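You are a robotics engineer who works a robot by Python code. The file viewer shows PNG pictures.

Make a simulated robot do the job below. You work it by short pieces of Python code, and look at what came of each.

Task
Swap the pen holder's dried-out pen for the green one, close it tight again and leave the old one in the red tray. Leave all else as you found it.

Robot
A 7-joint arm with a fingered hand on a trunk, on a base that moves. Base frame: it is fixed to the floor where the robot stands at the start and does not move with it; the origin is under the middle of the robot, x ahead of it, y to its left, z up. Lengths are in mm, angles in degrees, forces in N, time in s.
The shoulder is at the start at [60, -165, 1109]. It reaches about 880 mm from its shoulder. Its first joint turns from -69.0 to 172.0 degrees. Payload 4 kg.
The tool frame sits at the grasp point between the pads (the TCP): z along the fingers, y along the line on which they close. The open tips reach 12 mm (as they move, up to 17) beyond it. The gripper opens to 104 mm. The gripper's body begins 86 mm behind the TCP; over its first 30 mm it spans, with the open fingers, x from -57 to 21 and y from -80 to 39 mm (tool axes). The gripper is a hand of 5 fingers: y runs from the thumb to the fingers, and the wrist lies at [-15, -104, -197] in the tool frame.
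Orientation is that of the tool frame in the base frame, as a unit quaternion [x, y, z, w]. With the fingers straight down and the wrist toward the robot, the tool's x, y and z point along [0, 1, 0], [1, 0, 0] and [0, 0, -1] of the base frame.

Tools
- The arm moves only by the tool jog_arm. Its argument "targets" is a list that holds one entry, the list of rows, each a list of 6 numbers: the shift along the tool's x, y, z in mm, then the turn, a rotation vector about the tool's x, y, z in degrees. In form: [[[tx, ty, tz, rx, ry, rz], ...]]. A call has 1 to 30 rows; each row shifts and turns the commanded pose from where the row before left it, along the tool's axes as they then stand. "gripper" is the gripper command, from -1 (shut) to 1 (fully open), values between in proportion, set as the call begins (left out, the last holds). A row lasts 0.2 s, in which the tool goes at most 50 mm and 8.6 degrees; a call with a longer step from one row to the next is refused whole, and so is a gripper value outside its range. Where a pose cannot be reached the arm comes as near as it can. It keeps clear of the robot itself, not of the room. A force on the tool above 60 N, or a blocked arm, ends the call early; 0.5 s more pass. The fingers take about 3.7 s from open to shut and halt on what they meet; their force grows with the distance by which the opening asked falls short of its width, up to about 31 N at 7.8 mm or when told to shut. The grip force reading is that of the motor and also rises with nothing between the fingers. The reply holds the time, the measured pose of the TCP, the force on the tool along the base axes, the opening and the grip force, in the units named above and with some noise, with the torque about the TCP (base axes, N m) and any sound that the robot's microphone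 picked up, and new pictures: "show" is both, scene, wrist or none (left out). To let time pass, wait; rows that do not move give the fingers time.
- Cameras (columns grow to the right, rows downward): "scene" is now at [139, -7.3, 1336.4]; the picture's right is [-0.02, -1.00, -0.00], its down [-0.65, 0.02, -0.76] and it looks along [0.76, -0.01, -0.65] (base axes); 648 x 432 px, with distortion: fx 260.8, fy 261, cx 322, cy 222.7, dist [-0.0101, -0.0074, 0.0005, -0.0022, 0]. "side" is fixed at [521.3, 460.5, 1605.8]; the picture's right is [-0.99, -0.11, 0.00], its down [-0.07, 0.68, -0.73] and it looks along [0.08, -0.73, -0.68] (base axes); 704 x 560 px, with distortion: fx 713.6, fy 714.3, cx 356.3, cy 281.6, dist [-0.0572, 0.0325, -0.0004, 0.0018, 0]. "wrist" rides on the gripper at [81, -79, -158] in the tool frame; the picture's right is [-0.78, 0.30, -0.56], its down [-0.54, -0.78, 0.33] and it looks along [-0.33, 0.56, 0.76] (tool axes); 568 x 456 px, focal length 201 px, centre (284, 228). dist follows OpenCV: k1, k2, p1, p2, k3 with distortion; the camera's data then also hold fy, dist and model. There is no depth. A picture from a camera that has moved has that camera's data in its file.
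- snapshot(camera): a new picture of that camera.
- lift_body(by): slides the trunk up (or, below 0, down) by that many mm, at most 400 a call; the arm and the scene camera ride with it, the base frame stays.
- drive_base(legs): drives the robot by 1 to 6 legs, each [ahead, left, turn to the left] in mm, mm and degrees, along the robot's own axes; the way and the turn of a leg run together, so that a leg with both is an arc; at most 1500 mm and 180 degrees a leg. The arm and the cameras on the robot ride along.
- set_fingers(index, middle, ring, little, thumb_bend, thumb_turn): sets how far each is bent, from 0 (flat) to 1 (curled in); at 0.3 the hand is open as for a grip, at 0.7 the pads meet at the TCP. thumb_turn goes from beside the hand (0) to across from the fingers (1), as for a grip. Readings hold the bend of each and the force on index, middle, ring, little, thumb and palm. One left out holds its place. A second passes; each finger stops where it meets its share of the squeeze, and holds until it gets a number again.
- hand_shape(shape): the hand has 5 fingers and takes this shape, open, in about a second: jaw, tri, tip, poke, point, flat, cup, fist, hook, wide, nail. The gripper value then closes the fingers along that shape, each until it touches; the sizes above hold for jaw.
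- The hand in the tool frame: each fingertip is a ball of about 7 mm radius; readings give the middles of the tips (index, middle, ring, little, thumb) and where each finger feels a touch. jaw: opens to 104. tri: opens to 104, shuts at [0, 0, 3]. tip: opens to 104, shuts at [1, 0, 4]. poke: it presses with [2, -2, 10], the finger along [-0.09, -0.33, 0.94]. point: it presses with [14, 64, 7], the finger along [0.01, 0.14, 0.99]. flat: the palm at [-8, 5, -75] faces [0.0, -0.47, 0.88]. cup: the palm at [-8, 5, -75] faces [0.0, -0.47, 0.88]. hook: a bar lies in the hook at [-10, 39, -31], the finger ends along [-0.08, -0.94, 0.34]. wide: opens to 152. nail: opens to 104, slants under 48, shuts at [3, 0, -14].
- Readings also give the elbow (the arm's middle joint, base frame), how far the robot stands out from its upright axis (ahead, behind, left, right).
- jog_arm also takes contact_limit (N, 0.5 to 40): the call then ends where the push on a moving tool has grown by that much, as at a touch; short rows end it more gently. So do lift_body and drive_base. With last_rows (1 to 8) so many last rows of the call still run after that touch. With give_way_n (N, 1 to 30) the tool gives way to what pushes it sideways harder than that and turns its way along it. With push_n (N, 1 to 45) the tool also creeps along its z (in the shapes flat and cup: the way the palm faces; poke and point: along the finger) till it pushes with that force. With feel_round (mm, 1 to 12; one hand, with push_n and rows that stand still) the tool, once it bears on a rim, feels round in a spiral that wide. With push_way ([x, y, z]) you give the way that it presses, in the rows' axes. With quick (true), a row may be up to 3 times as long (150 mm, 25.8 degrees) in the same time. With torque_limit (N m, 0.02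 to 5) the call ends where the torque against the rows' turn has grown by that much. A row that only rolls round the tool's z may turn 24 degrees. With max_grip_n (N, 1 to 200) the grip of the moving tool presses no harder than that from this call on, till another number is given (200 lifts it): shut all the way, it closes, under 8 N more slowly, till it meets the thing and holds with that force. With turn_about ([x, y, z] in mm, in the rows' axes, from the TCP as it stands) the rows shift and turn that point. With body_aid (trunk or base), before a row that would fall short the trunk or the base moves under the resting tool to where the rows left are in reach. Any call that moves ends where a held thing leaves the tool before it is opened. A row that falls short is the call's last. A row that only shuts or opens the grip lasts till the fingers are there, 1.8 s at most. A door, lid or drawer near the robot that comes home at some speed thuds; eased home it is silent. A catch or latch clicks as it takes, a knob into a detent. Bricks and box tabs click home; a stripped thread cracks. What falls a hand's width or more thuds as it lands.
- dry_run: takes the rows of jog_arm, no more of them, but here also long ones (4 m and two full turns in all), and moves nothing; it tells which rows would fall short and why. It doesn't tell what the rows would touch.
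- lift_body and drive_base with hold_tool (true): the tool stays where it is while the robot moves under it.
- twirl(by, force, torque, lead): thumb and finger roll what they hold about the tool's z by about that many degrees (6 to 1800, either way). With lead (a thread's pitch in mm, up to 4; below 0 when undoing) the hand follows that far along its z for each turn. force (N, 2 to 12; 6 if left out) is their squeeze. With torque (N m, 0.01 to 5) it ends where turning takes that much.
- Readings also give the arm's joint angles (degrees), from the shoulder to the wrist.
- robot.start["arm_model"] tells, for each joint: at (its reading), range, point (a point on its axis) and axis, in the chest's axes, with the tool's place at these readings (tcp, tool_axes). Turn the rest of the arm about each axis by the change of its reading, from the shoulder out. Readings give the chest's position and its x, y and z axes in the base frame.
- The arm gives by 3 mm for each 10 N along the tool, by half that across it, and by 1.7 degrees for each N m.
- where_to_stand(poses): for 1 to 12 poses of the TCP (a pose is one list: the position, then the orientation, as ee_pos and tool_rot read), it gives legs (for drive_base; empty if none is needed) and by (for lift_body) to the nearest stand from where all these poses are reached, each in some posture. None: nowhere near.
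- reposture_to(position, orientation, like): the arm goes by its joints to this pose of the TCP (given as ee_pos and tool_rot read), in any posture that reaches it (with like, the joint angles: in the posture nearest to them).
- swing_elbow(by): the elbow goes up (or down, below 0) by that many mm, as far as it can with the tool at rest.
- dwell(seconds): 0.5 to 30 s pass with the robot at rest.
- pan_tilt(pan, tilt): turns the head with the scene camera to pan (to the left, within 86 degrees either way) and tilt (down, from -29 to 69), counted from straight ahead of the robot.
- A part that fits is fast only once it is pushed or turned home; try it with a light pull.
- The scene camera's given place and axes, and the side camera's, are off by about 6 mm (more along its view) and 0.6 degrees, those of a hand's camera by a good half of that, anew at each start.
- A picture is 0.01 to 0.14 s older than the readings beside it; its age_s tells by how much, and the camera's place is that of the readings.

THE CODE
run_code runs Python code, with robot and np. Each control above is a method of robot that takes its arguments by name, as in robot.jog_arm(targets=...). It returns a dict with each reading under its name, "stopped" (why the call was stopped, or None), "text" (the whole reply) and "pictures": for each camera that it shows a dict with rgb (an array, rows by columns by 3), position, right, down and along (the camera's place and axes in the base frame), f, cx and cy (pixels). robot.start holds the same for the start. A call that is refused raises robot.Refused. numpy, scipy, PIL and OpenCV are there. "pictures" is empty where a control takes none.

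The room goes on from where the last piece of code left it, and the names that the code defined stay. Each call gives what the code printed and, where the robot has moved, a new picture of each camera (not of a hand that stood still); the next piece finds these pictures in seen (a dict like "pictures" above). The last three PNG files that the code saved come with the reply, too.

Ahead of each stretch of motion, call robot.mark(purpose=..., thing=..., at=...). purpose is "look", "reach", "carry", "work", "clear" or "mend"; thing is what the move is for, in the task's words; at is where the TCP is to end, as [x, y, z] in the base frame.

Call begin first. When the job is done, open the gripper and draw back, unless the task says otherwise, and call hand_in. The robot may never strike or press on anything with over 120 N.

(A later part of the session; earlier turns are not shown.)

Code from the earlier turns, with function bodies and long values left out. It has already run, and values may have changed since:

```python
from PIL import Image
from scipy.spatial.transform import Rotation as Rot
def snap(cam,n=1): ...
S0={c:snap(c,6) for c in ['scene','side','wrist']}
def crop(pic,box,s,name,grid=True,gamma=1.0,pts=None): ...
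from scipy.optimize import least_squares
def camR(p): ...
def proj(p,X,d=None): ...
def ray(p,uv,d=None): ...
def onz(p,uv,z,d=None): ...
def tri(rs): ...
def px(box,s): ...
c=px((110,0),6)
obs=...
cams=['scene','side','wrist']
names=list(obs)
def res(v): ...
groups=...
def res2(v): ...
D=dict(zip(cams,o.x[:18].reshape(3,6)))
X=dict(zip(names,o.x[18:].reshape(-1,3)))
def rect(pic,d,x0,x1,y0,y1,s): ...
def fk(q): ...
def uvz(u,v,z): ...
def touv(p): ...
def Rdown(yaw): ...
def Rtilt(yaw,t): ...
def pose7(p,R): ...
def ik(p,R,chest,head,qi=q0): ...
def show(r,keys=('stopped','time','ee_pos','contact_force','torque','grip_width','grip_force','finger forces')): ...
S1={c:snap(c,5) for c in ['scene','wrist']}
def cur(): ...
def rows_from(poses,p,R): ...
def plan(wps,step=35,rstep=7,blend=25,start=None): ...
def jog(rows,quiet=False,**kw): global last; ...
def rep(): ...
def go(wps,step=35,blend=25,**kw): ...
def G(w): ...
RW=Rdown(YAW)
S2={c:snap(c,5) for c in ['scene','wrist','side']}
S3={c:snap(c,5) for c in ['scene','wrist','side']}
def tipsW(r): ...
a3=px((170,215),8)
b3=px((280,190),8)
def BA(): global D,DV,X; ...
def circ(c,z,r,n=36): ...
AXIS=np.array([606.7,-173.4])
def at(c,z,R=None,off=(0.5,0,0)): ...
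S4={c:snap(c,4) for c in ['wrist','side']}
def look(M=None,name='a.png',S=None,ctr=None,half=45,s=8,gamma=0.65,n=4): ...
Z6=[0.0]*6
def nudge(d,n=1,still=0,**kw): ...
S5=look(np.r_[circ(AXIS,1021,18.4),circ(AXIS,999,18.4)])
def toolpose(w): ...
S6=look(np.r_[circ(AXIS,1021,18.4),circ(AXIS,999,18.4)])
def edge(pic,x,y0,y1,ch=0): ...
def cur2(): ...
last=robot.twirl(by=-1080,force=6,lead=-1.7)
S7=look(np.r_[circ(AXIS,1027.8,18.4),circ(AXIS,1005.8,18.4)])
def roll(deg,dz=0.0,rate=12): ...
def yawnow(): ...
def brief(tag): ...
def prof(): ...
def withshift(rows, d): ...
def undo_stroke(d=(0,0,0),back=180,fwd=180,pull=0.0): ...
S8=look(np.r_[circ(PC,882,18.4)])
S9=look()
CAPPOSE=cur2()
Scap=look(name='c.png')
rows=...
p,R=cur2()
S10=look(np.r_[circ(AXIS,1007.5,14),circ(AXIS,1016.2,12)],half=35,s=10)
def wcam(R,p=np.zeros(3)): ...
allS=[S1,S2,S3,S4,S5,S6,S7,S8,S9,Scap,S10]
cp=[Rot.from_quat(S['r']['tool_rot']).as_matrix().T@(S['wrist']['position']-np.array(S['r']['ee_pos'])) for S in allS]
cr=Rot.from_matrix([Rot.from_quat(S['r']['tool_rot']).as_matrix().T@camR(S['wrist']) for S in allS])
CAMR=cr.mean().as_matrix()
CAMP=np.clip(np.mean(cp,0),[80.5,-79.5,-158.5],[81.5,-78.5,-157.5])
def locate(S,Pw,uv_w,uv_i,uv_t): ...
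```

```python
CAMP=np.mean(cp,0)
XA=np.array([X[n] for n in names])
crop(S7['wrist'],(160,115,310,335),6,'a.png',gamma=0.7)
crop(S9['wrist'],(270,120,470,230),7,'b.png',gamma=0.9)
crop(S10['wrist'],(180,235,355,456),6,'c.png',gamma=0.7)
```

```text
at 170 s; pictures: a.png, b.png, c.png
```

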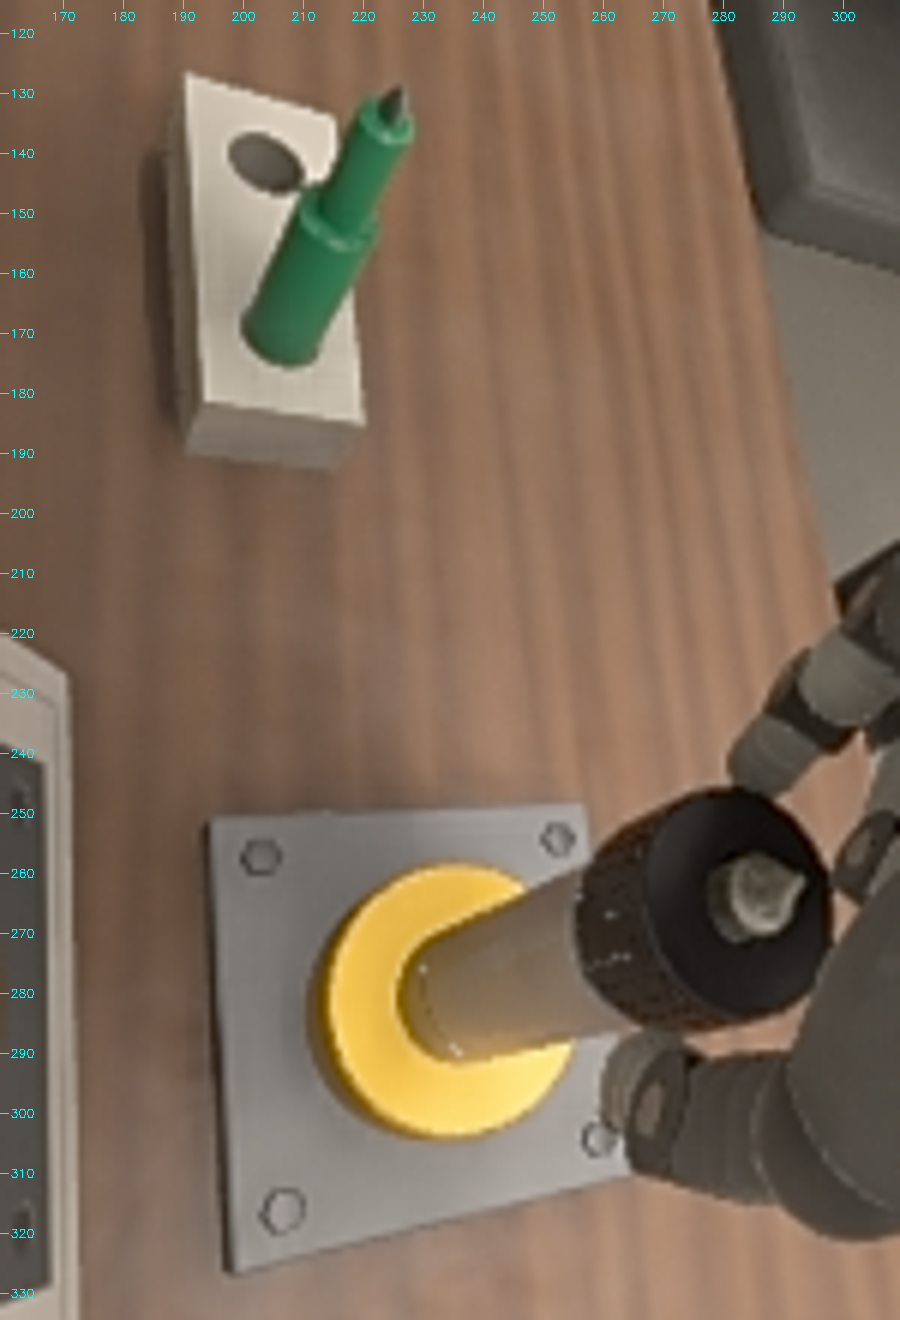

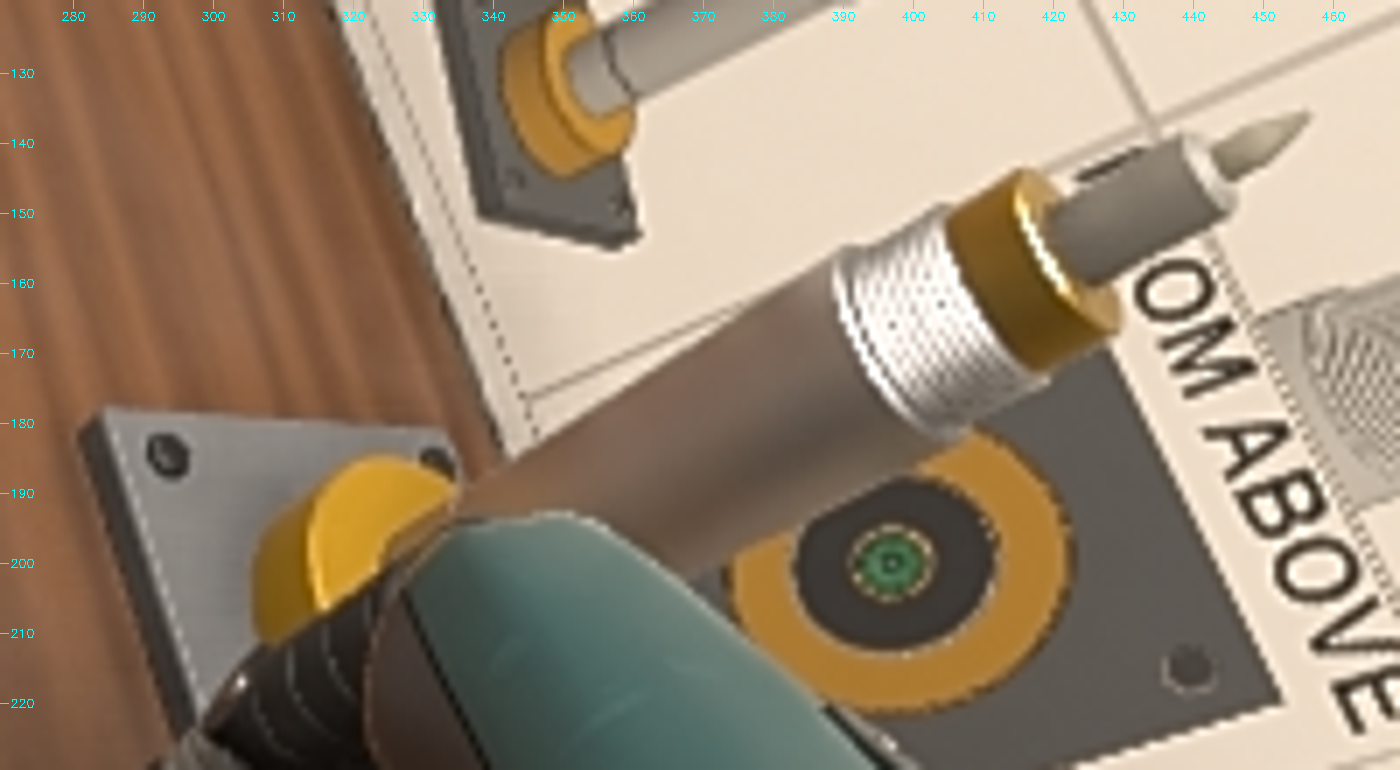

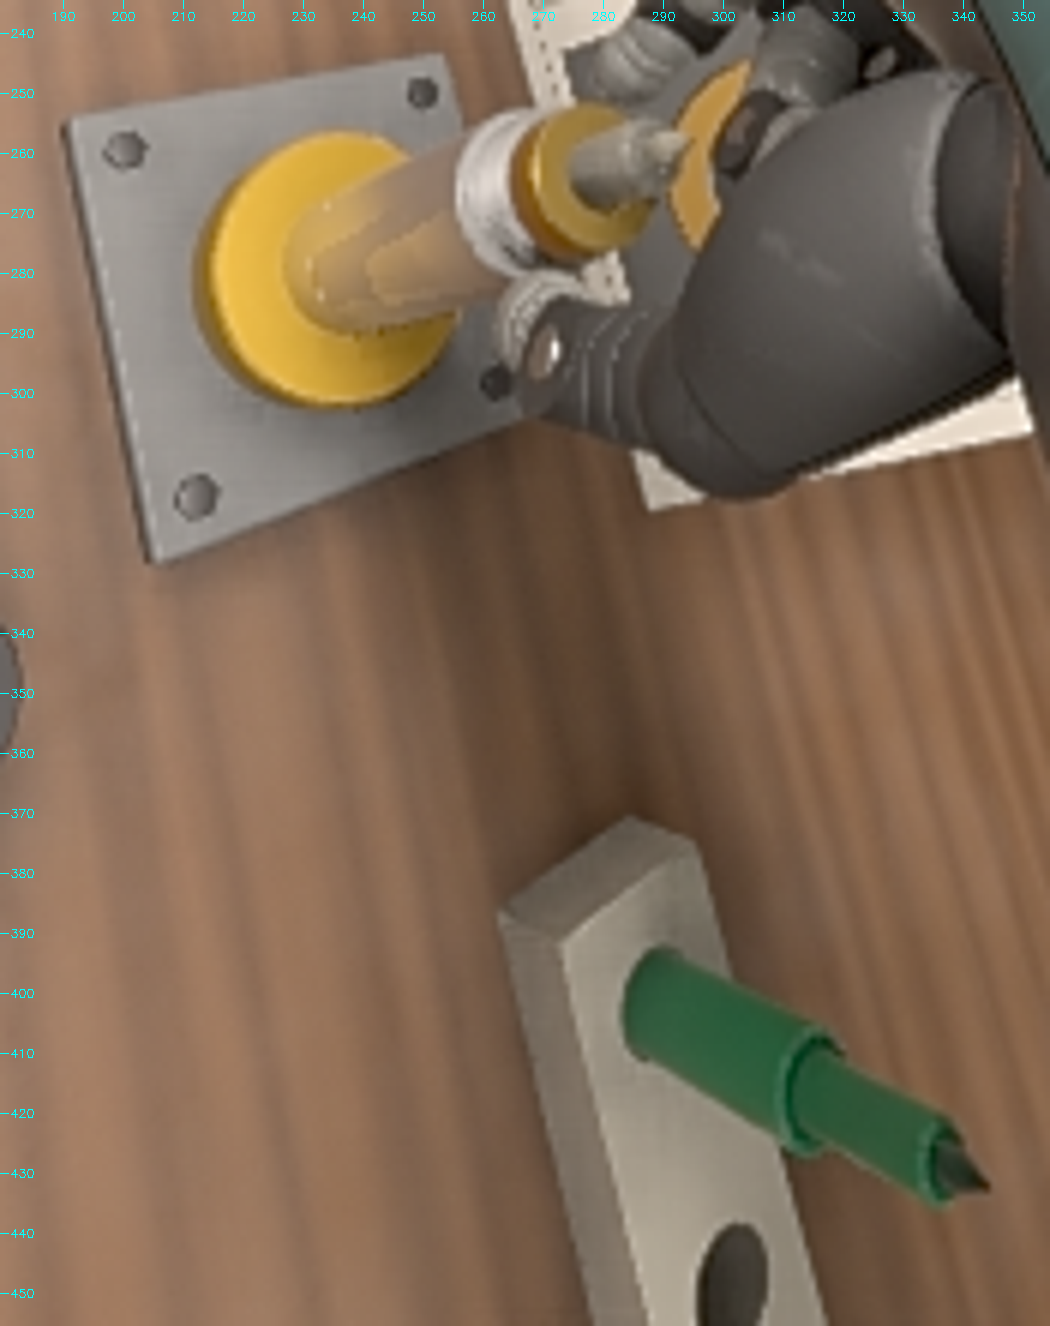

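```python
a7=px((160,115),6); b9=px((270,120),7); c10=px((180,235),6)
for n,uv in dict(boltFR=a7(262,857),boltFL=a7(284,1210),boltNR=a7(559,839),boltNL=a7(599,1139),plFR=a7(211,818),plFL=a7(232,1273),plNR=a7(583,802),bFR=a7(186,71),bNR=a7(336,116),bFL=a7(204,400),bNL=a7(366,425),bNLb=a7(337,470),hole=a7(267,163),gtip=a7(402,84),cardBR=a7(68,675),otip=a7(806,876)).items(): obs[n]['w7']=uv
for n,uv in dict(boltNL=b9(169,456),plNL=b9(102,407),plFL=b9(447,430),otip=b9(1314,112)).items(): obs[n]['w9']=uv
for n,uv in dict(boltNL=c10(125,150),boltFL=c10(423,93),boltNR=c10(197,497),boltFR=c10(497,382),plNL=c10(69,121),plFL=c10(443,52),plNR=c10(154,564),cardBR=c10(649,513),bNL=c10(560,943),bFL=c10(694,840),bNLb=c10(497,912),gtip=c10(993,1193),otip=c10(693,140)).items(): obs[n]['w10']=uv
obs['otip']['w8']=(444.8,144.7); obs['otip']['w4']=(299.2,257.8); obs['otip']['w6']=(296.8,260)
obs['ctop']={'side':(340.3,274.3),'w10':(278.4,263.9),'w9':b9(1068,250),'w8':(412.2,162.6)}; X['ctop']=np.r_[AXIS,1016.]
obs['capt']={'side':(426.4,338.0),'w9':(283.5,264.4)}; X['capt']=np.array([496,-183,903.])
names=list(obs)
S0['r']=robot.start
stops={'wrist':S0,'w2':S2,'w3':S3,'w4':S4,'w6':S6,'w7':S7,'w8':S8,'w9':Scap,'w10':S10}
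tipobs=[('w3','side',0,b3(226,487)),('w3','side',4,b3(696,381)),('w3','w',0,a3(948,175)),('w4','side',0,(312.75,285.5)),('w4','side',4,(368.9,271.1)),('w6','side',0,(318.6,287.4)),('w6','side',4,(360,265.8)),('w10','side',0,(323,279)),('w10','side',4,(361.2,269.5)),('w9','side',0,(403,348.7)),('w9','side',4,(448.3,337.2)),('w9','w',0,(288.5,239.5)),('w7','side',4,(317.5,281.3))]
def Tprior(S):
    p,R=toolpose(S['wrist']); R1=Rot.from_quat(S['r']['tool_rot']).as_matrix()
    return (p+np.array(S['r']['ee_pos']))/2,Rot.from_matrix([R,R1]).mean().as_matrix()
def BA2():
    global D,X,TP
    sn=list(stops); ns=len(sn); pri={k:Tprior(stops[k]) for k in sn}
    def unpack(v):
        Dc=dict(zip(cams,v[:18].reshape(3,6))); Dv=v[18:18+6*ns].reshape(ns,6); Xs=v[18+6*ns:].reshape(-1,3)
        T={k:(pri[k][0]+Dv[i,:3],Rot.from_rotvec(np.radians(Dv[i,3:])).as_matrix()@pri[k][1]) for i,k in enumerate(sn)}
        return Dc,Dv,Xs,T
    def res(v,pr=False):
        Dc,Dv,Xs,T=unpack(v); r=[]
        vw={k:(wcam(T[k][1],T[k][0]),Dc['wrist']) for k in sn}; vw['scene']=(S0['scene'],Dc['scene']); vw['side']=(S0['side'],Dc['side'])
        for k in vw:
            ii=[i for i,n in enumerate(names) if k in obs[n]]
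            sg=np.array([1.5 if names[i].startswith('tab') else 0.6 if names[i][:4] in('card','otip','gtip') else 0.25 if names[i][:4] in('bolt','hole') else 0.4 for i in ii])
            r+=list(((proj(vw[k][0],Xs[ii],vw[k][1])-np.array([obs[names[i]][k] for i in ii]))/sg[:,None]).ravel())
        for k,cm,j,uv in tipobs:
            Pw=T[k][0]+T[k][1]@np.array(stops[k]['r']['fingertips'][j]); cv=vw['side' if cm=='side' else k]
            e=proj(cv[0],Pw,cv[1])[0]-uv; r+=list(e/0.7)
            if pr: print(k,cm,j,e)
        for c_,s in zip(cams,[1,1,0.55]): r+=list(Dc[c_]/(s*np.array([3.5,3.5,6,.35,.35,.35])))
        r+=list((Dv/np.array([.7,.7,.6,.08,.08,.08])).ravel())
        for g in groups:
            z=np.array([Xs[names.index(n),2] for n in g]); r+=list((z-z.mean())/(1.5 if 'tabNR' in g else 0.2))
        ax=Xs[:4,:2].mean(0); r+=list((ax-[606.7,-173.6])/0.6)+list((Xs[names.index('ctop'),:2]-ax)/0.4)
        return np.array(r)
    o=least_squares(res,np.r_[np.zeros(18+6*ns),np.array([X[n] for n in names]).ravel()],loss='soft_l1',f_scale=2)
    D,Dv,Xs,TP=unpack(o.x); X=dict(zip(names,Xs)); res(o.x,True); DV['side']=D['side']
    print(o.cost,len(o.fun),D)
    for k in sn: print(k,TP[k][0],toolpose(stops[k]['wrist'])[0],stops[k]['r']['ee_pos'])
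BA2()
for n in names: print(n,X[n])
print(np.mean([X[n] for n in groups[0]],axis=0))
```

```text
w3 side 0 [0.11 0.2 ]
w3 side 4 [-0.35 -0.6 ]
w3 w 0 [ 0.01 -0.09]
w4 side 0 [ 0.23 -0.18]
w4 side 4 [-0.48 -0.04]
w6 side 0 [ 0.56 -0.2 ]
w6 side 4 [-0.4   1.17]
w10 side 0 [-0.71  0.11]
w10 side 4 [-0.26 -0.66]
w9 side 0 [0.09 0.16]
w9 side 4 [-0.21 -0.61]
w9 w 0 [-0.86 -0.09]
w7 side 4 [-0.07 -0.37]
52.13396368535385 367 {'scene': array([ 4.58, -2.84,  5.28, -0.29,  0.61, -0.23]), 'side': array([-1.07,  0.96,  1.58, -0.34,  0.14, -0.11]), 'wrist': array([ 1.49, -0.62, -6.74,  0.  ,  0.14, -0.01])}
wrist [ 287.08 -483.69 1089.32] [ 287.64 -483.41 1088.81] [287.0, -483.6, 1089.4]
w2 [ 528.05 -340.42 1125.34] [ 527.26 -340.49 1125.58] [527.4, -339.9, 1125.3]
w3 [ 610.64 -170.67 1070.1 ] [ 612.13 -170.43 1070.78] [609.8, -171.3, 1070.4]
w4 [ 607.4  -173.67 1012.56] [ 607.34 -173.68 1013.06] [608.4, -174.2, 1012.6]
w6 [ 608.17 -172.35 1016.01] [ 609.03 -172.14 1015.78] [608.0, -172.1, 1016.2]
w7 [ 606.91 -173.13 1020.38] [ 607.79 -173.2  1020.31] [606.2, -173.1, 1020.4]
w8 [ 495.98 -181.93  906.21] [ 496.76 -182.58  904.37] [495.0, -181.5, 906.7]
w9 [ 496.52 -183.34  896.93] [ 496.19 -183.23  896.62] [497.2, -183.2, 896.9]
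w10 [ 606.33 -174.74 1018.25] [ 605.81 -174.13 1018.57] [607.3, -174.6, 1018.3]
boltFL [ 659.13 -153.59  891.13]
boltNL [ 588.09 -121.52  891.02]
boltNR [ 555.95 -192.65  891.17]
boltFR [ 626.93 -224.48  891.15]
plFL [ 673.05 -148.4   888.75]
plNL [ 582.79 -107.96  888.69]
plNR [ 541.98 -198.18  888.65]
plFR [ 631.93 -238.61  888.77]
hole [ 541.53 -392.05  908.58]
bNL [ 555.07 -313.85  908.64]
bNR [ 513.35 -405.16  908.61]
bFR [ 550.3  -421.34  908.73]
bFL [ 591.27 -329.93  908.58]
bNLb [ 554.58 -313.97  881.47]
bNRb [ 513.86 -404.64  881.78]
gtip [ 563.36 -343.58 1000.18]
otip [ 607.74 -173.4  1041.46]
cardBR [ 642.97 -283.64  883.73]
cardTR [ 779.88 -343.41 1145.76]
cardBL [816.23  99.99 884.3 ]
tabNR [ 252.2  -551.73  882.51]
tabFR [ 799.65 -800.62  883.32]
ctop [ 607.29 -173.13 1015.35]
capt [ 495.43 -183.57  902.52]
[ 607.52 -173.06  891.12]
at 170 s; pictures: none, as the robot has not moved
```

```python
AXIS=np.array([607.2,-173.3])
nudge([0.9,1.4,-2.3],gripper=G(29),quiet=True); brief('at')
jog([Z6]*2,gripper=-1,max_grip_n=6)
S11=look(np.r_[circ(AXIS,1007.2,14),circ(AXIS,1015.3,12)],half=35,s=10); print(toolpose(S11['wrist'])[0])
```

```text
at None t 170.5 p [607.5, -173.3, 1015.5] yaw 25 F [0.2, 0.3, -0.3] T [0.01, -0.01, -0.02] w 31.2 ff 0.1 0.1 touch [] {}
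{'stopped': None, 'time': 171.9, 'ee_pos': [607.5, -173.4, 1015.7], 'contact_force': [0.6, 1.0, 0.6], 'torque': [0.0, -0.01, 0.01], 'grip_width': 18.4, 'grip_force': 6.4, 'finger forces': [6.3, 0.0, 0.0, 0.0, 5.5, 0.1]}
   ypr [24.91 -0.29 -0.18] tips [[-0.6, 16.7, 3.7], [0.6, -18.0, 2.8]] {'mean force': [0.31, 0.17, 0.26], 'touch': [[0.7, 11.3, 5.1], None, None, None, [-0.2, -11.4, 3.3]], "joints allow a turn about the tool's z of": [150.0, -210.0]}
wrist (246, 230, 316, 300)
side (305, 239, 375, 309)
[ 607.09 -173.04 1016.54]
at 172 s; pictures: scene, wrist, side, a.png
```

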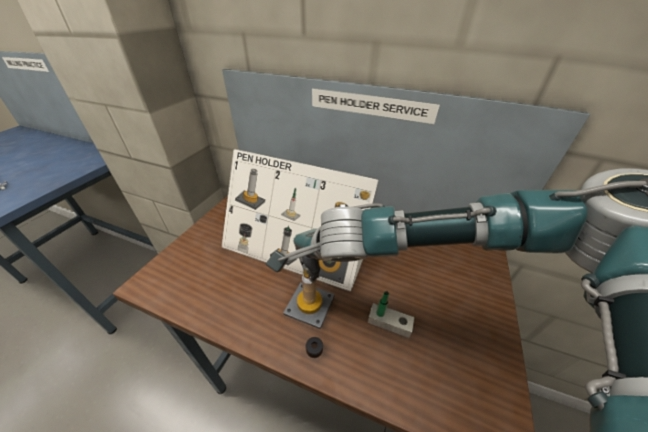

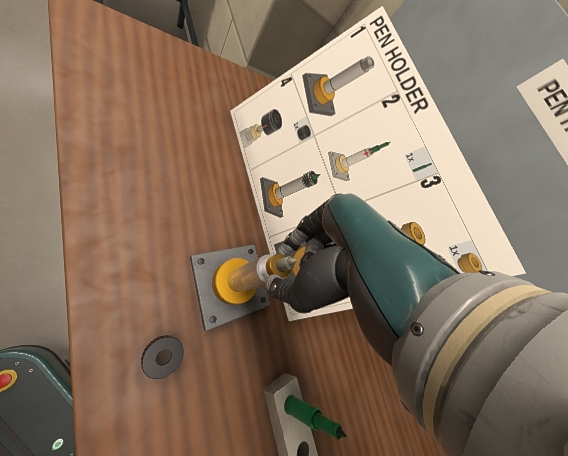

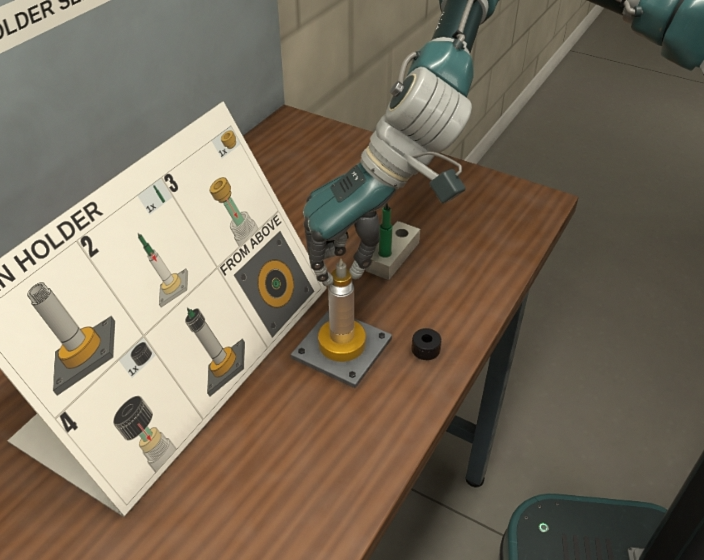

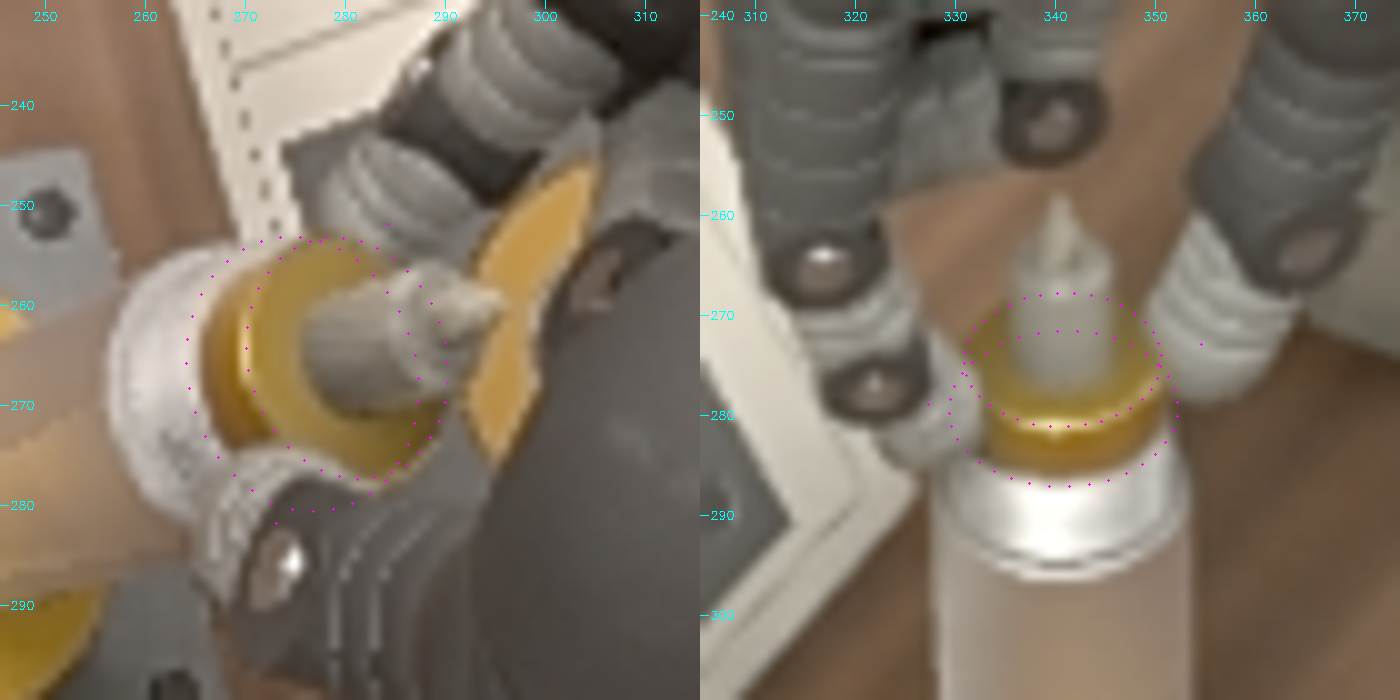

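```python
PK=uvz(556,-32,0)[:2]; print(PK)
robot.mark(purpose='carry',thing="pen holder's brass collet",at=[float(PK[0]),float(PK[1]),898])
jog([[0,0,-2,0,0,0],[0,0,-3,0,0,0]]+[[0,0,-5,0,0,0]]*9,contact_limit=4)
S12=look(half=40,s=9,ctr=np.array(last['ee_pos'])-[0,0,20]); print(toolpose(S12['wrist'])[0])
```

```text
[ 494.47 -256.24]
{'stopped': None, 'time': 174.4, 'ee_pos': [606.4, -172.6, 1065.5], 'contact_force': [-0.3, 0.0, 0.1], 'torque': [-0.02, -0.02, 0.01], 'grip_width': 18.4, 'grip_force': 6.1, 'finger forces': [5.6, 0.0, 0.0, 0.0, 5.6, 0.1]}
   ypr [24.91 -0.19 -0.12] tips [[-0.6, 16.7, 3.7], [0.6, -18.0, 2.8]] {'touch': [[0.8, 12.2, 4.4], None, None, None, [-0.7, -11.9, 2.5]], "joints allow a turn about the tool's z of": [130.0, -200.0]}
wrist (230, 229, 310, 309)
side (301, 216, 381, 296)
[ 606.89 -172.75 1066.25]
at 174 s; pictures: scene, wrist, side, a.png
```

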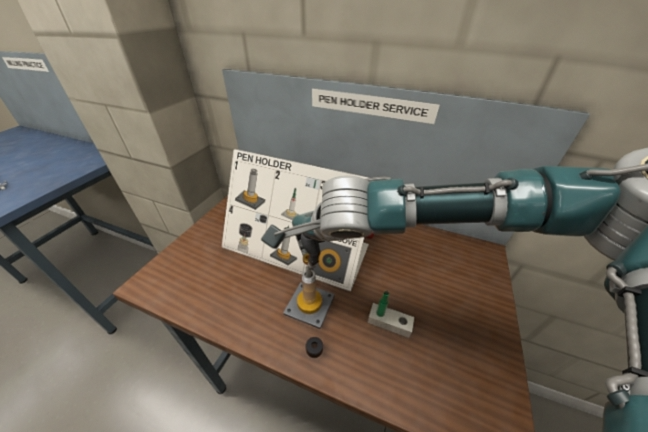

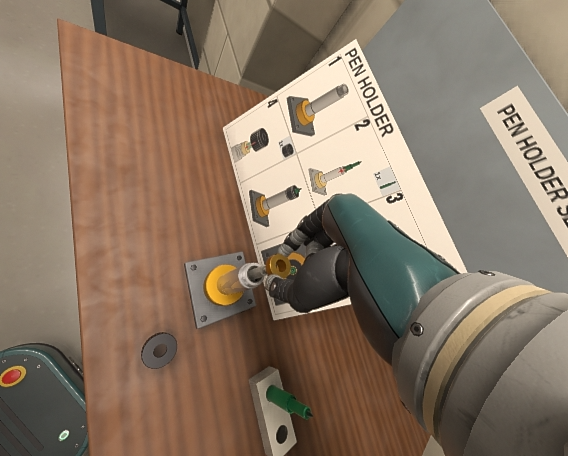

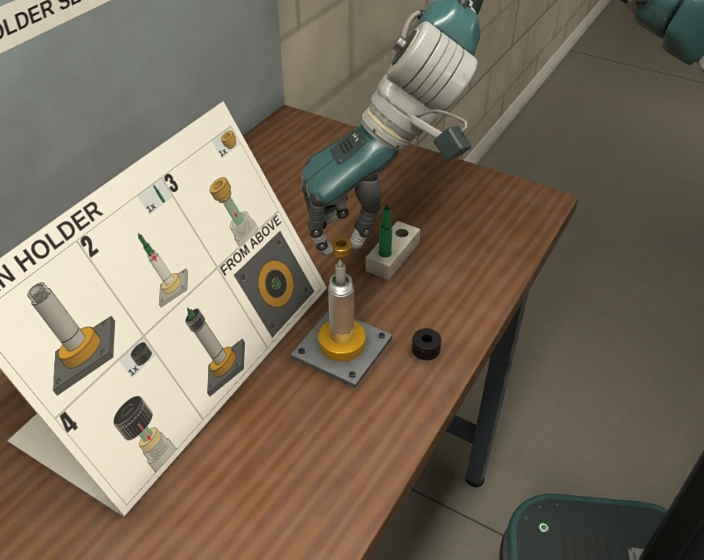

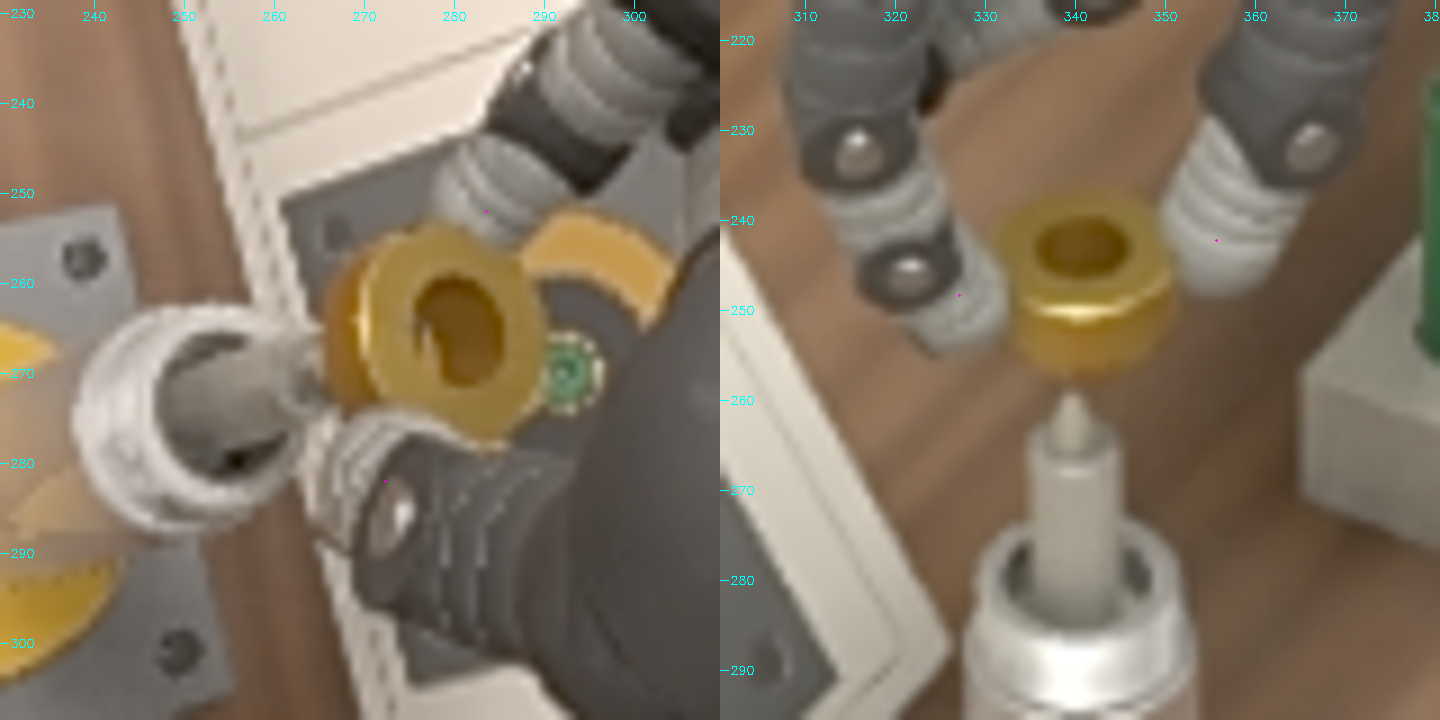

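```python
p,R=cur2()
rows=plan([(np.r_[PK+[15,15],1055],RW),(np.r_[PK,970],RW),(np.r_[PK,904],RW)],step=35,start=(p,R))
print(robot.dry_run(targets=[rows])['text'][:150])
jog(rows,quiet=True); brief('over')
jog([[0,0,1.5,0,0,0]]*2+[[0,0,0.9,0,0,0]]*10,contact_limit=1.5,quiet=True); brief('down')
S13=look(half=35,s=10); print(toolpose(S13['wrist'])[0])
```

```text
every row is in reach
fingertips at the last pose, as now bent (base frame): [[510.0, -249.0, 900.0], [496.0, -265.0, 963.0], [502.0, -281.0, 970.0], 
over None t 176.9 p [494.3, -256.0, 903.7] yaw 25 F [0.1, 0.0, -0.2] T [0.0, 0.0, 0.02] w 18.4 ff 5.5 5.6 touch [[0.8, 11.7, 3.8], [-0.7, -10.9, 2.4]] {}
down stopped in row 11: the force on the tool changed by as much as was asked; the commanded pose now lies on the row's line, as far along as the tool got t 179.6 p [493.4, -256.7, 893.9] yaw 25 F [-0.3, -0.5, 1.5] T [0.01, -0.02, -0.01] w 18.5 ff 6.1 5.8 touch [[1.3, 11.9, 4.1], [-1.5, -12.3, 3.1]] {'stopped in row 11': "the force on the tool changed by as much as was asked; the commanded pose now lies on the row's line, as far along as the tool got"}
wrist (245, 231, 315, 301)
side (394, 269, 464, 339)
[ 494.58 -255.71  894.68]
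at 180 s; pictures: scene, wrist, side, a.png
```

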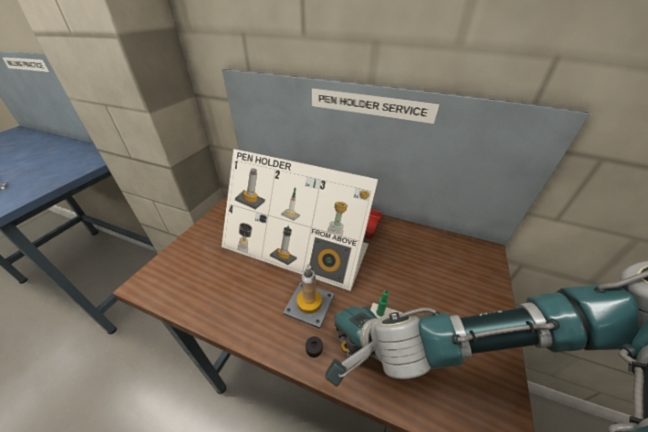

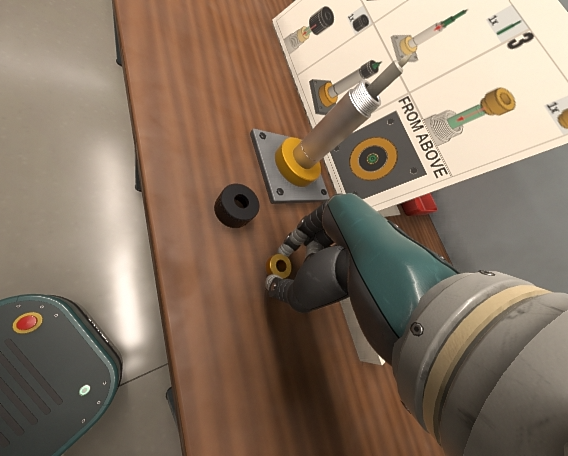

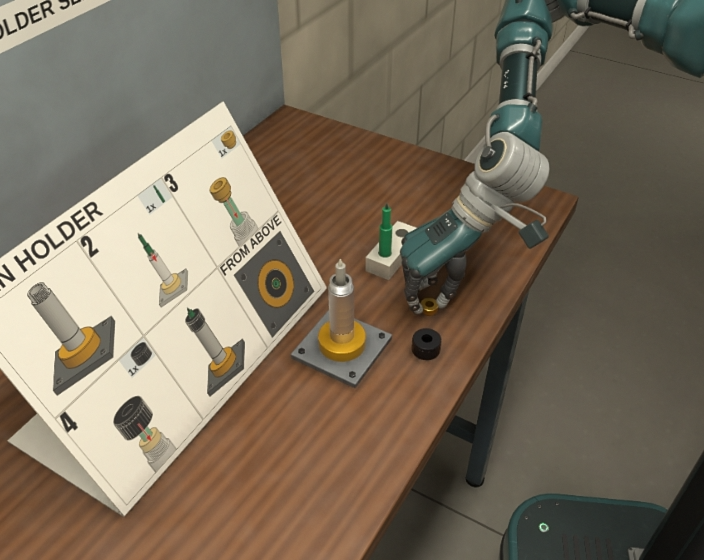

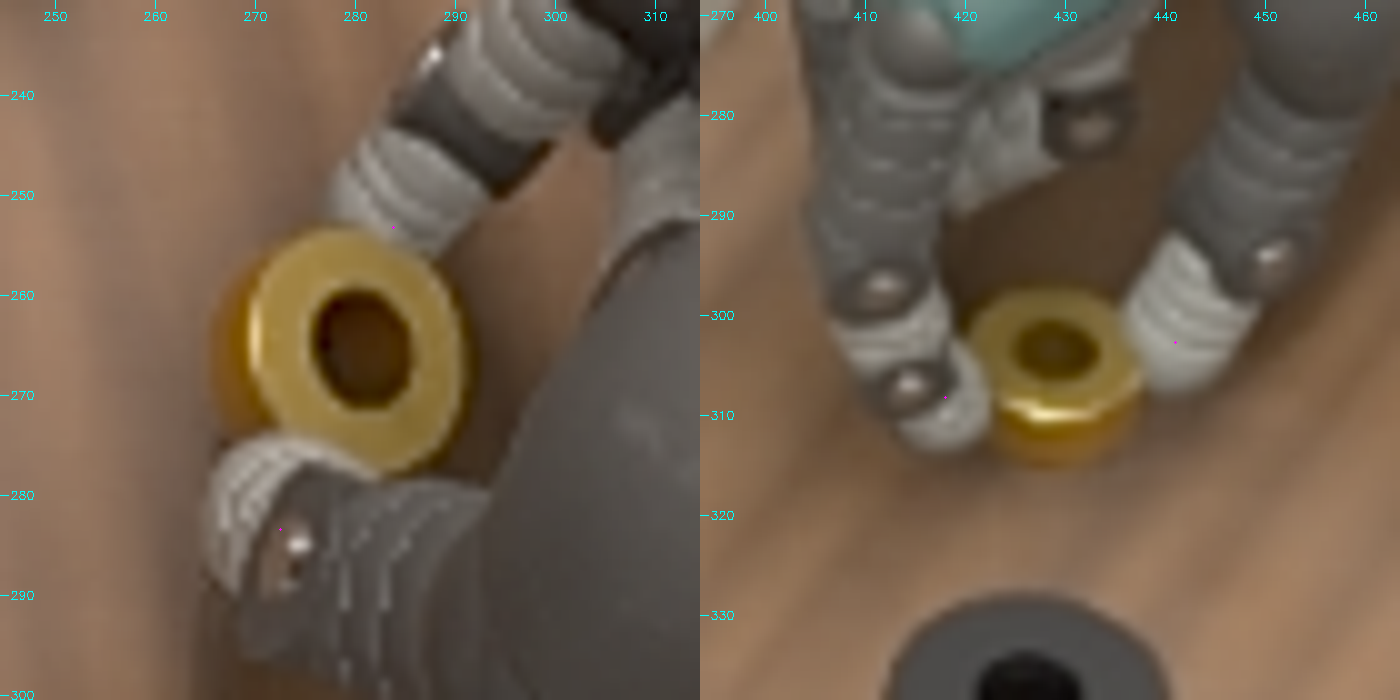

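```python
KPOSE=cur2(); print(KPOSE[0])
robot.mark(purpose='clear',thing="pen holder's brass collet",at=[494,-256,960])
jog([Z6],gripper=G(33),quiet=True); brief('open')
Scol=look(name='c.png',half=35,s=10)
robot.mark(purpose='reach',thing="dried-out pen",at=[607,-173,1026])
p,R=cur2()
rows=plan([(np.r_[p[:2],1000],RW),(np.r_[p[:2]+[30,22],1075],RW),(np.r_[AXIS,1075],RW),(np.r_[AXIS,1056],RW)],step=35,blend=18,start=(p,R))
jog(rows,quiet=True); brief('over')
p,R=cur2()
jog(plan([(np.r_[AXIS,1026],RW)],step=16,start=(p,R)),gripper=G(22))
S14=look(np.r_[circ(AXIS,1007.2,13.5),circ(AXIS,1031,6,16)],half=35,s=10); print(toolpose(S14['wrist'])[0])
A=crop(S1['wrist'],(150,45,240,125),9,None,gamma=0.6); B=crop(S1['scene'],(350,195,400,275),9,None,gamma=0.7)
u=proj(S2['wrist'],uvz(965,60,900),D['wrist'])[0]; print(u)
C=crop(S2['wrist'],(int(u[0])-30,int(u[1])-40,int(u[0])+30,int(u[1])+40),9,None,gamma=0.6)
Image.fromarray(np.hstack([A,B,C])).save('b.png')
```

```text
[ 494.17 -256.06  894.41]
open None t 181.3 p [493.4, -256.9, 894.0] yaw 25 F [-0.04, 0.06, 0.4] T [0.01, -0.03, 0.0] w 29.6 ff 0.0 0.0 touch [] {}
wrist (245, 231, 315, 301)
side (394, 269, 464, 339)
over None t 184.6 p [608.5, -172.4, 1057.9] yaw 25 F [-0.2, 0.4, -0.9] T [-0.04, -0.01, 0.0] w 29.6 ff 0.0 0.0 touch [] {}
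{'stopped': None, 'time': 185.8, 'ee_pos': [607.1, -174.5, 1022.7], 'contact_force': [0.7, 0.1, 0.1], 'torque': [-0.01, 0.01, -0.01], 'grip_width': 19.3, 'grip_force': 0.1, 'finger forces': [0.0, 0.0, 0.0, 0.1, 0.0, 0.0]}
   ypr [24.75  0.05 -0.51] tips [[0.0, 17.6, 4.0], [-0.2, -19.7, 3.0]] {"joints allow a turn about the tool's z of": [130.0, -210.0]}
wrist (246, 232, 316, 302)
side (306, 234, 376, 304)
[ 606.89 -172.45 1024.67]
[303.71 189.27]
at 186 s; pictures: scene, wrist, side, c.png, a.png, b.png
```

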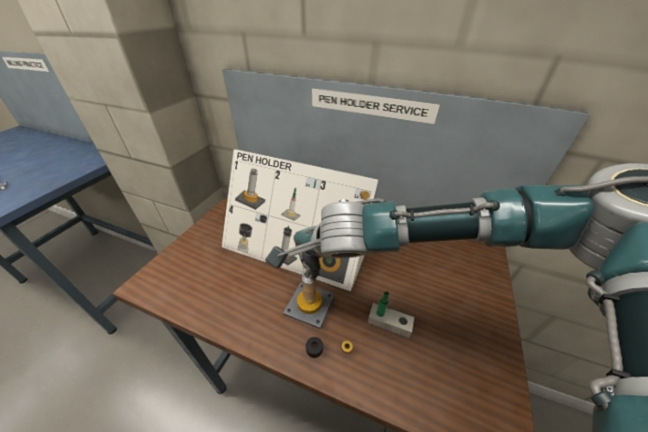

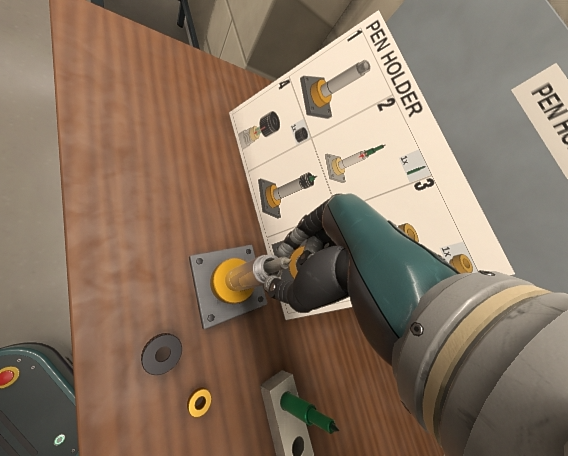

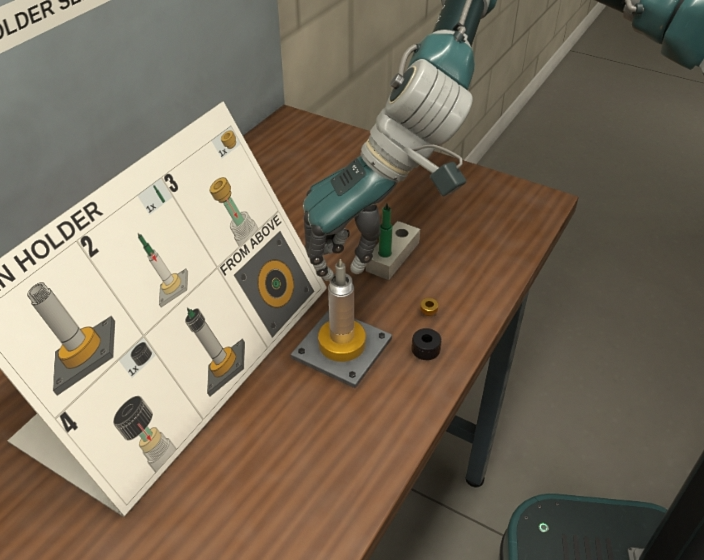

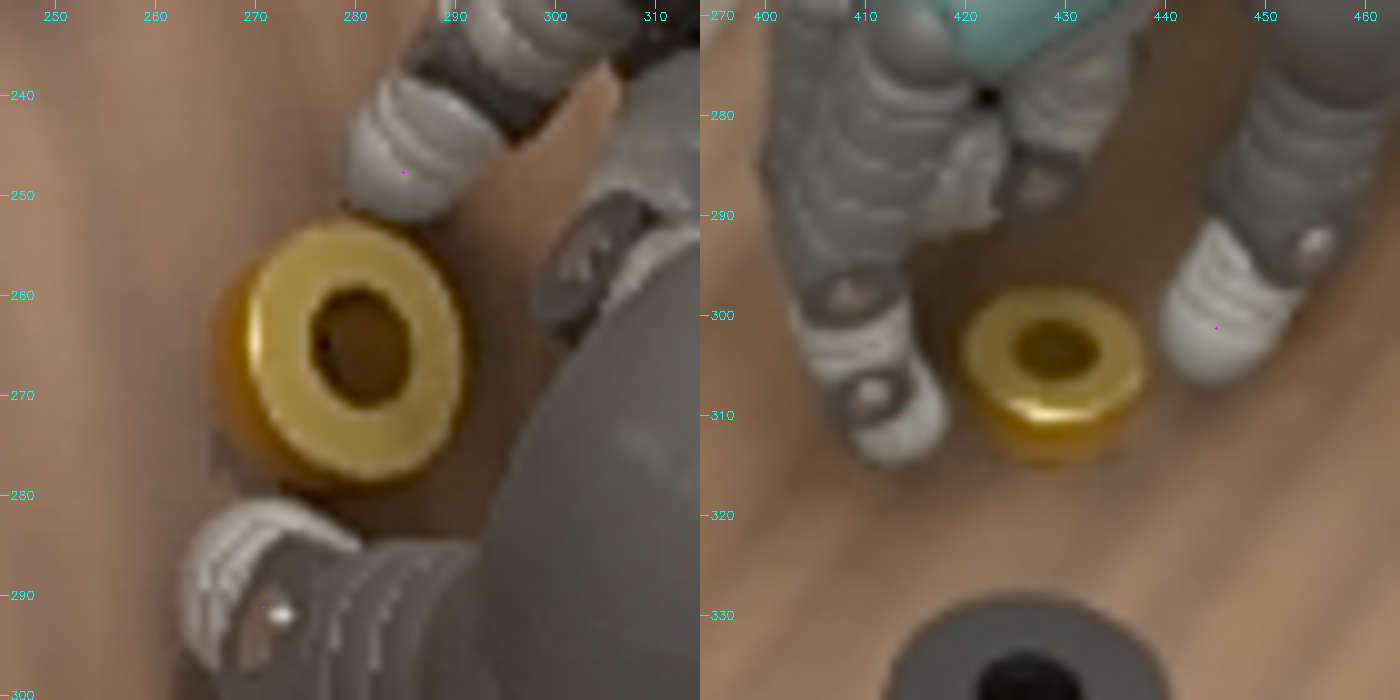

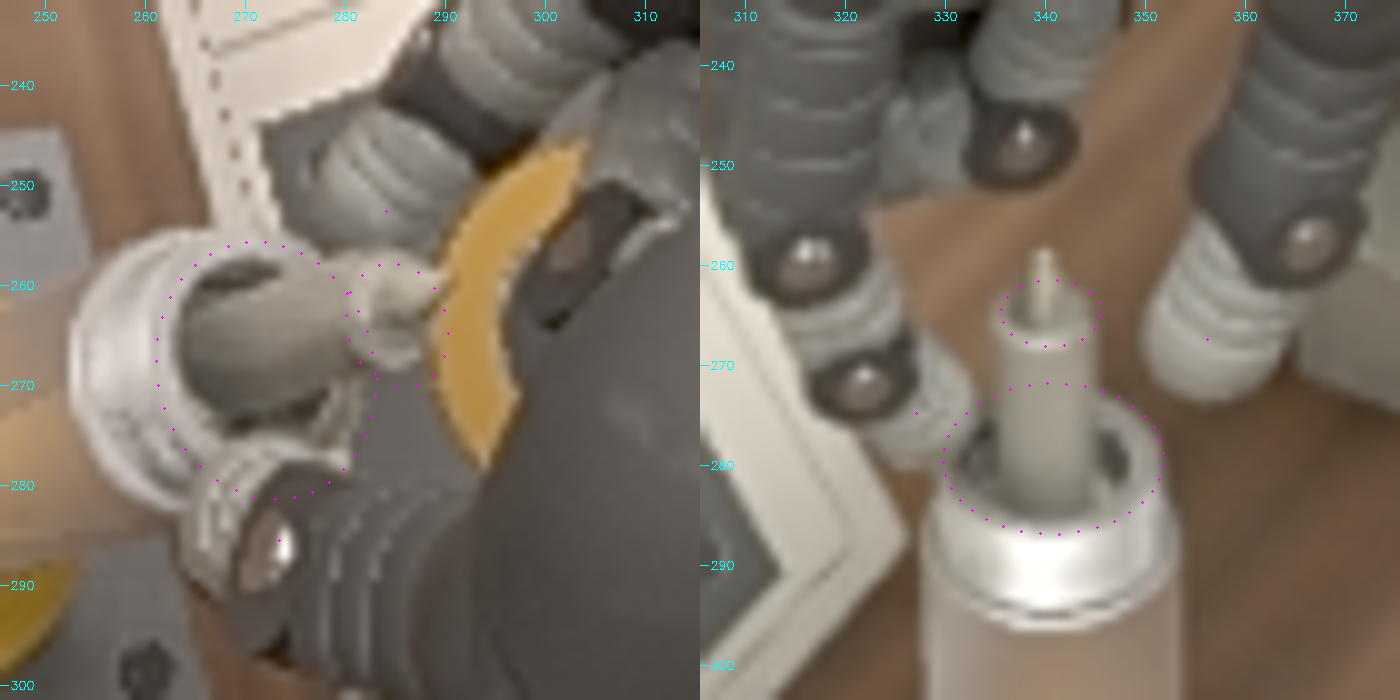

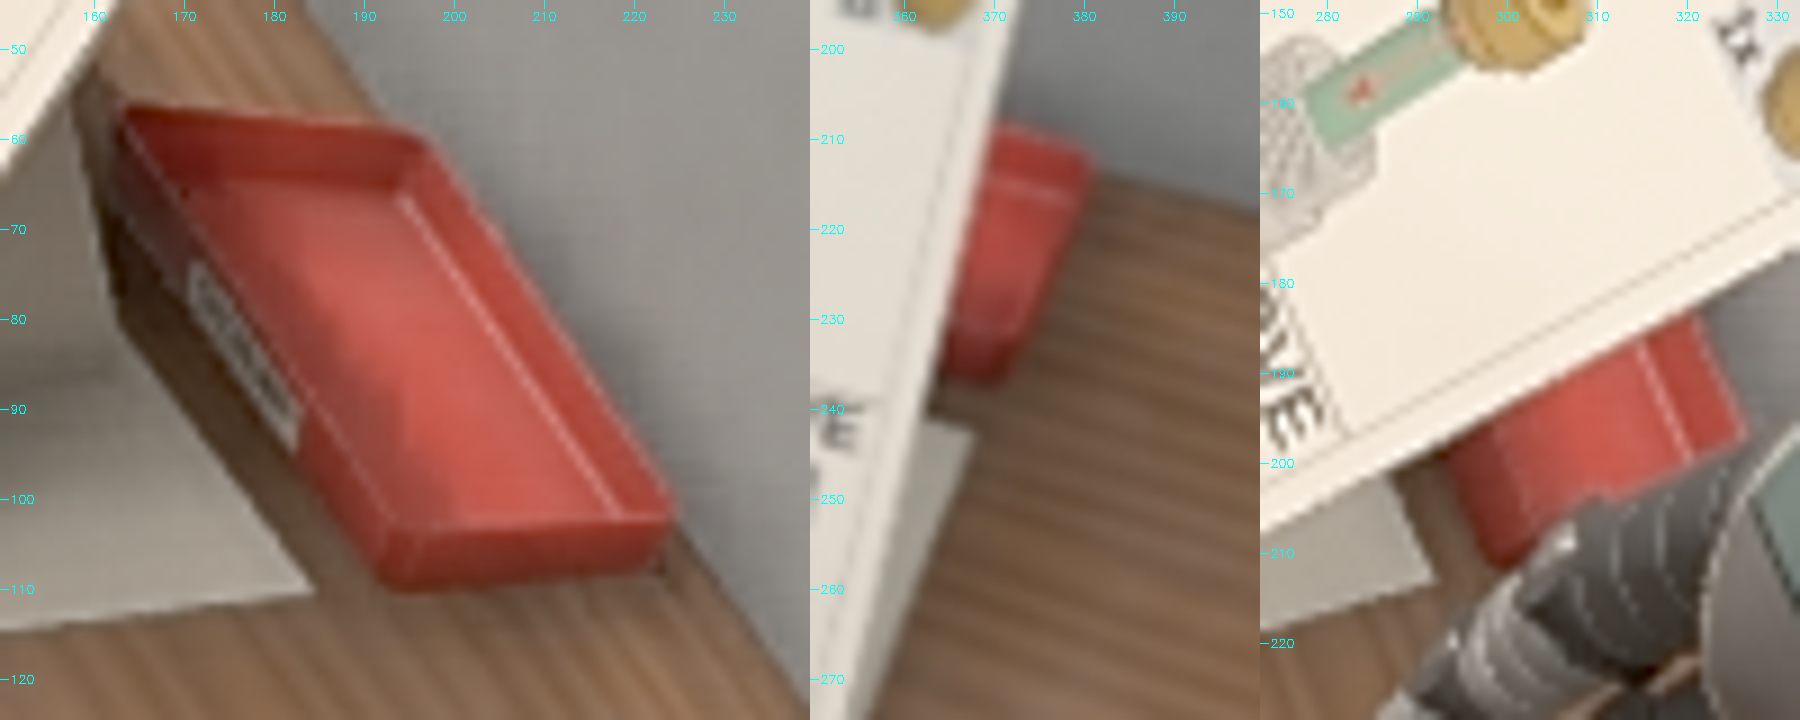

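```python
t1=px((150,45),9); w1=S1['wrist']; dw=D['wrist']
print('NR',touv(tri([ray(w1,t1(398,531),dw),ray(S0['wrist'],c(990,597) if callable(c) else (274.5,99),dw),ray(S1['scene'],(372.5,232.5),D['scene'])])))
print('FR',touv(tri([ray(w1,t1(685,518),dw),ray(S0['wrist'],(298,97.5),dw),ray(S1['scene'],(382,210.5),D['scene'])])))
for z in (908,914):
    print(z,[touv(onz(w1,t1(*q),z,dw)).round() for q in [(398,531),(685,518),(422,128),(113,102)]])
print('floor',[touv(onz(w1,t1(*q),884,dw)).round() for q in [(398,192),(618,515),(185,178),(390,596),(660,574),(318,592),(118,322)]])
print('panel',[touv(onz(w1,t1(*q),882,dw)).round() for q in [(300,0),(680,520),(808,705)]],touv(X['tabFR']),touv(X['cardTR']))
nudge([0,0,0.8],quiet=True)
jog([Z6]*2,gripper=-1,max_grip_n=8)
S15=look(np.r_[circ(AXIS,1007.2,13.5),circ(AXIS,1031,6,16)],half=35,s=10); print(toolpose(S15['wrist'])[0])
```

```text
NR [920.71   1.01 907.51]
FR [1044.17   -3.92  907.4 ]
908 [array([922.,   2., 908.]), array([1041.,   -6.,  908.]), array([1049.,  164.,  908.]), array([933., 167., 908.])]
914 [array([917.,  -3., 914.]), array([1035.,  -11.,  914.]), array([1043.,  157.,  914.]), array([928., 160., 914.])]
floor [array([1044.,  162.,  884.]), array([1038.,   19.,  884.]), array([960., 166., 884.]), array([922.,  -2., 884.]), array([1038.,   -8.,  884.]), array([898.,   3., 884.]), array([898., 108., 884.])]
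panel [array([1065.,  250.,  882.]), array([1067.,   15.,  882.]), array([1064.,  -71.,  882.])] [1056.87 -404.31  883.32] [ 852.12    4.97 1145.76]
{'stopped': None, 'time': 188.4, 'ee_pos': [605.9, -174.6, 1024.7], 'contact_force': [2.1, 0.3, -0.1], 'torque': [0.01, -0.06, 0.01], 'grip_width': 7.4, 'grip_force': 7.9, 'finger forces': [8.4, 0.0, 0.0, 0.1, 7.0, 0.0]}
   ypr [24.75 -0.1  -0.47] tips [[0.6, 10.6, 3.8], [-0.2, -11.6, 2.4]] {'mean force': [0.48, 0.05, 0.1], 'touch': [[0.2, 7.0, 3.9], None, None, None, [1.4, -5.4, 2.2]], "joints allow a turn about the tool's z of": [130.0, -210.0]}
wrist (246, 230, 316, 300)
side (307, 233, 377, 303)
[ 606.28 -174.76 1024.5 ]
at 188 s; pictures: scene, wrist, side, a.png
```

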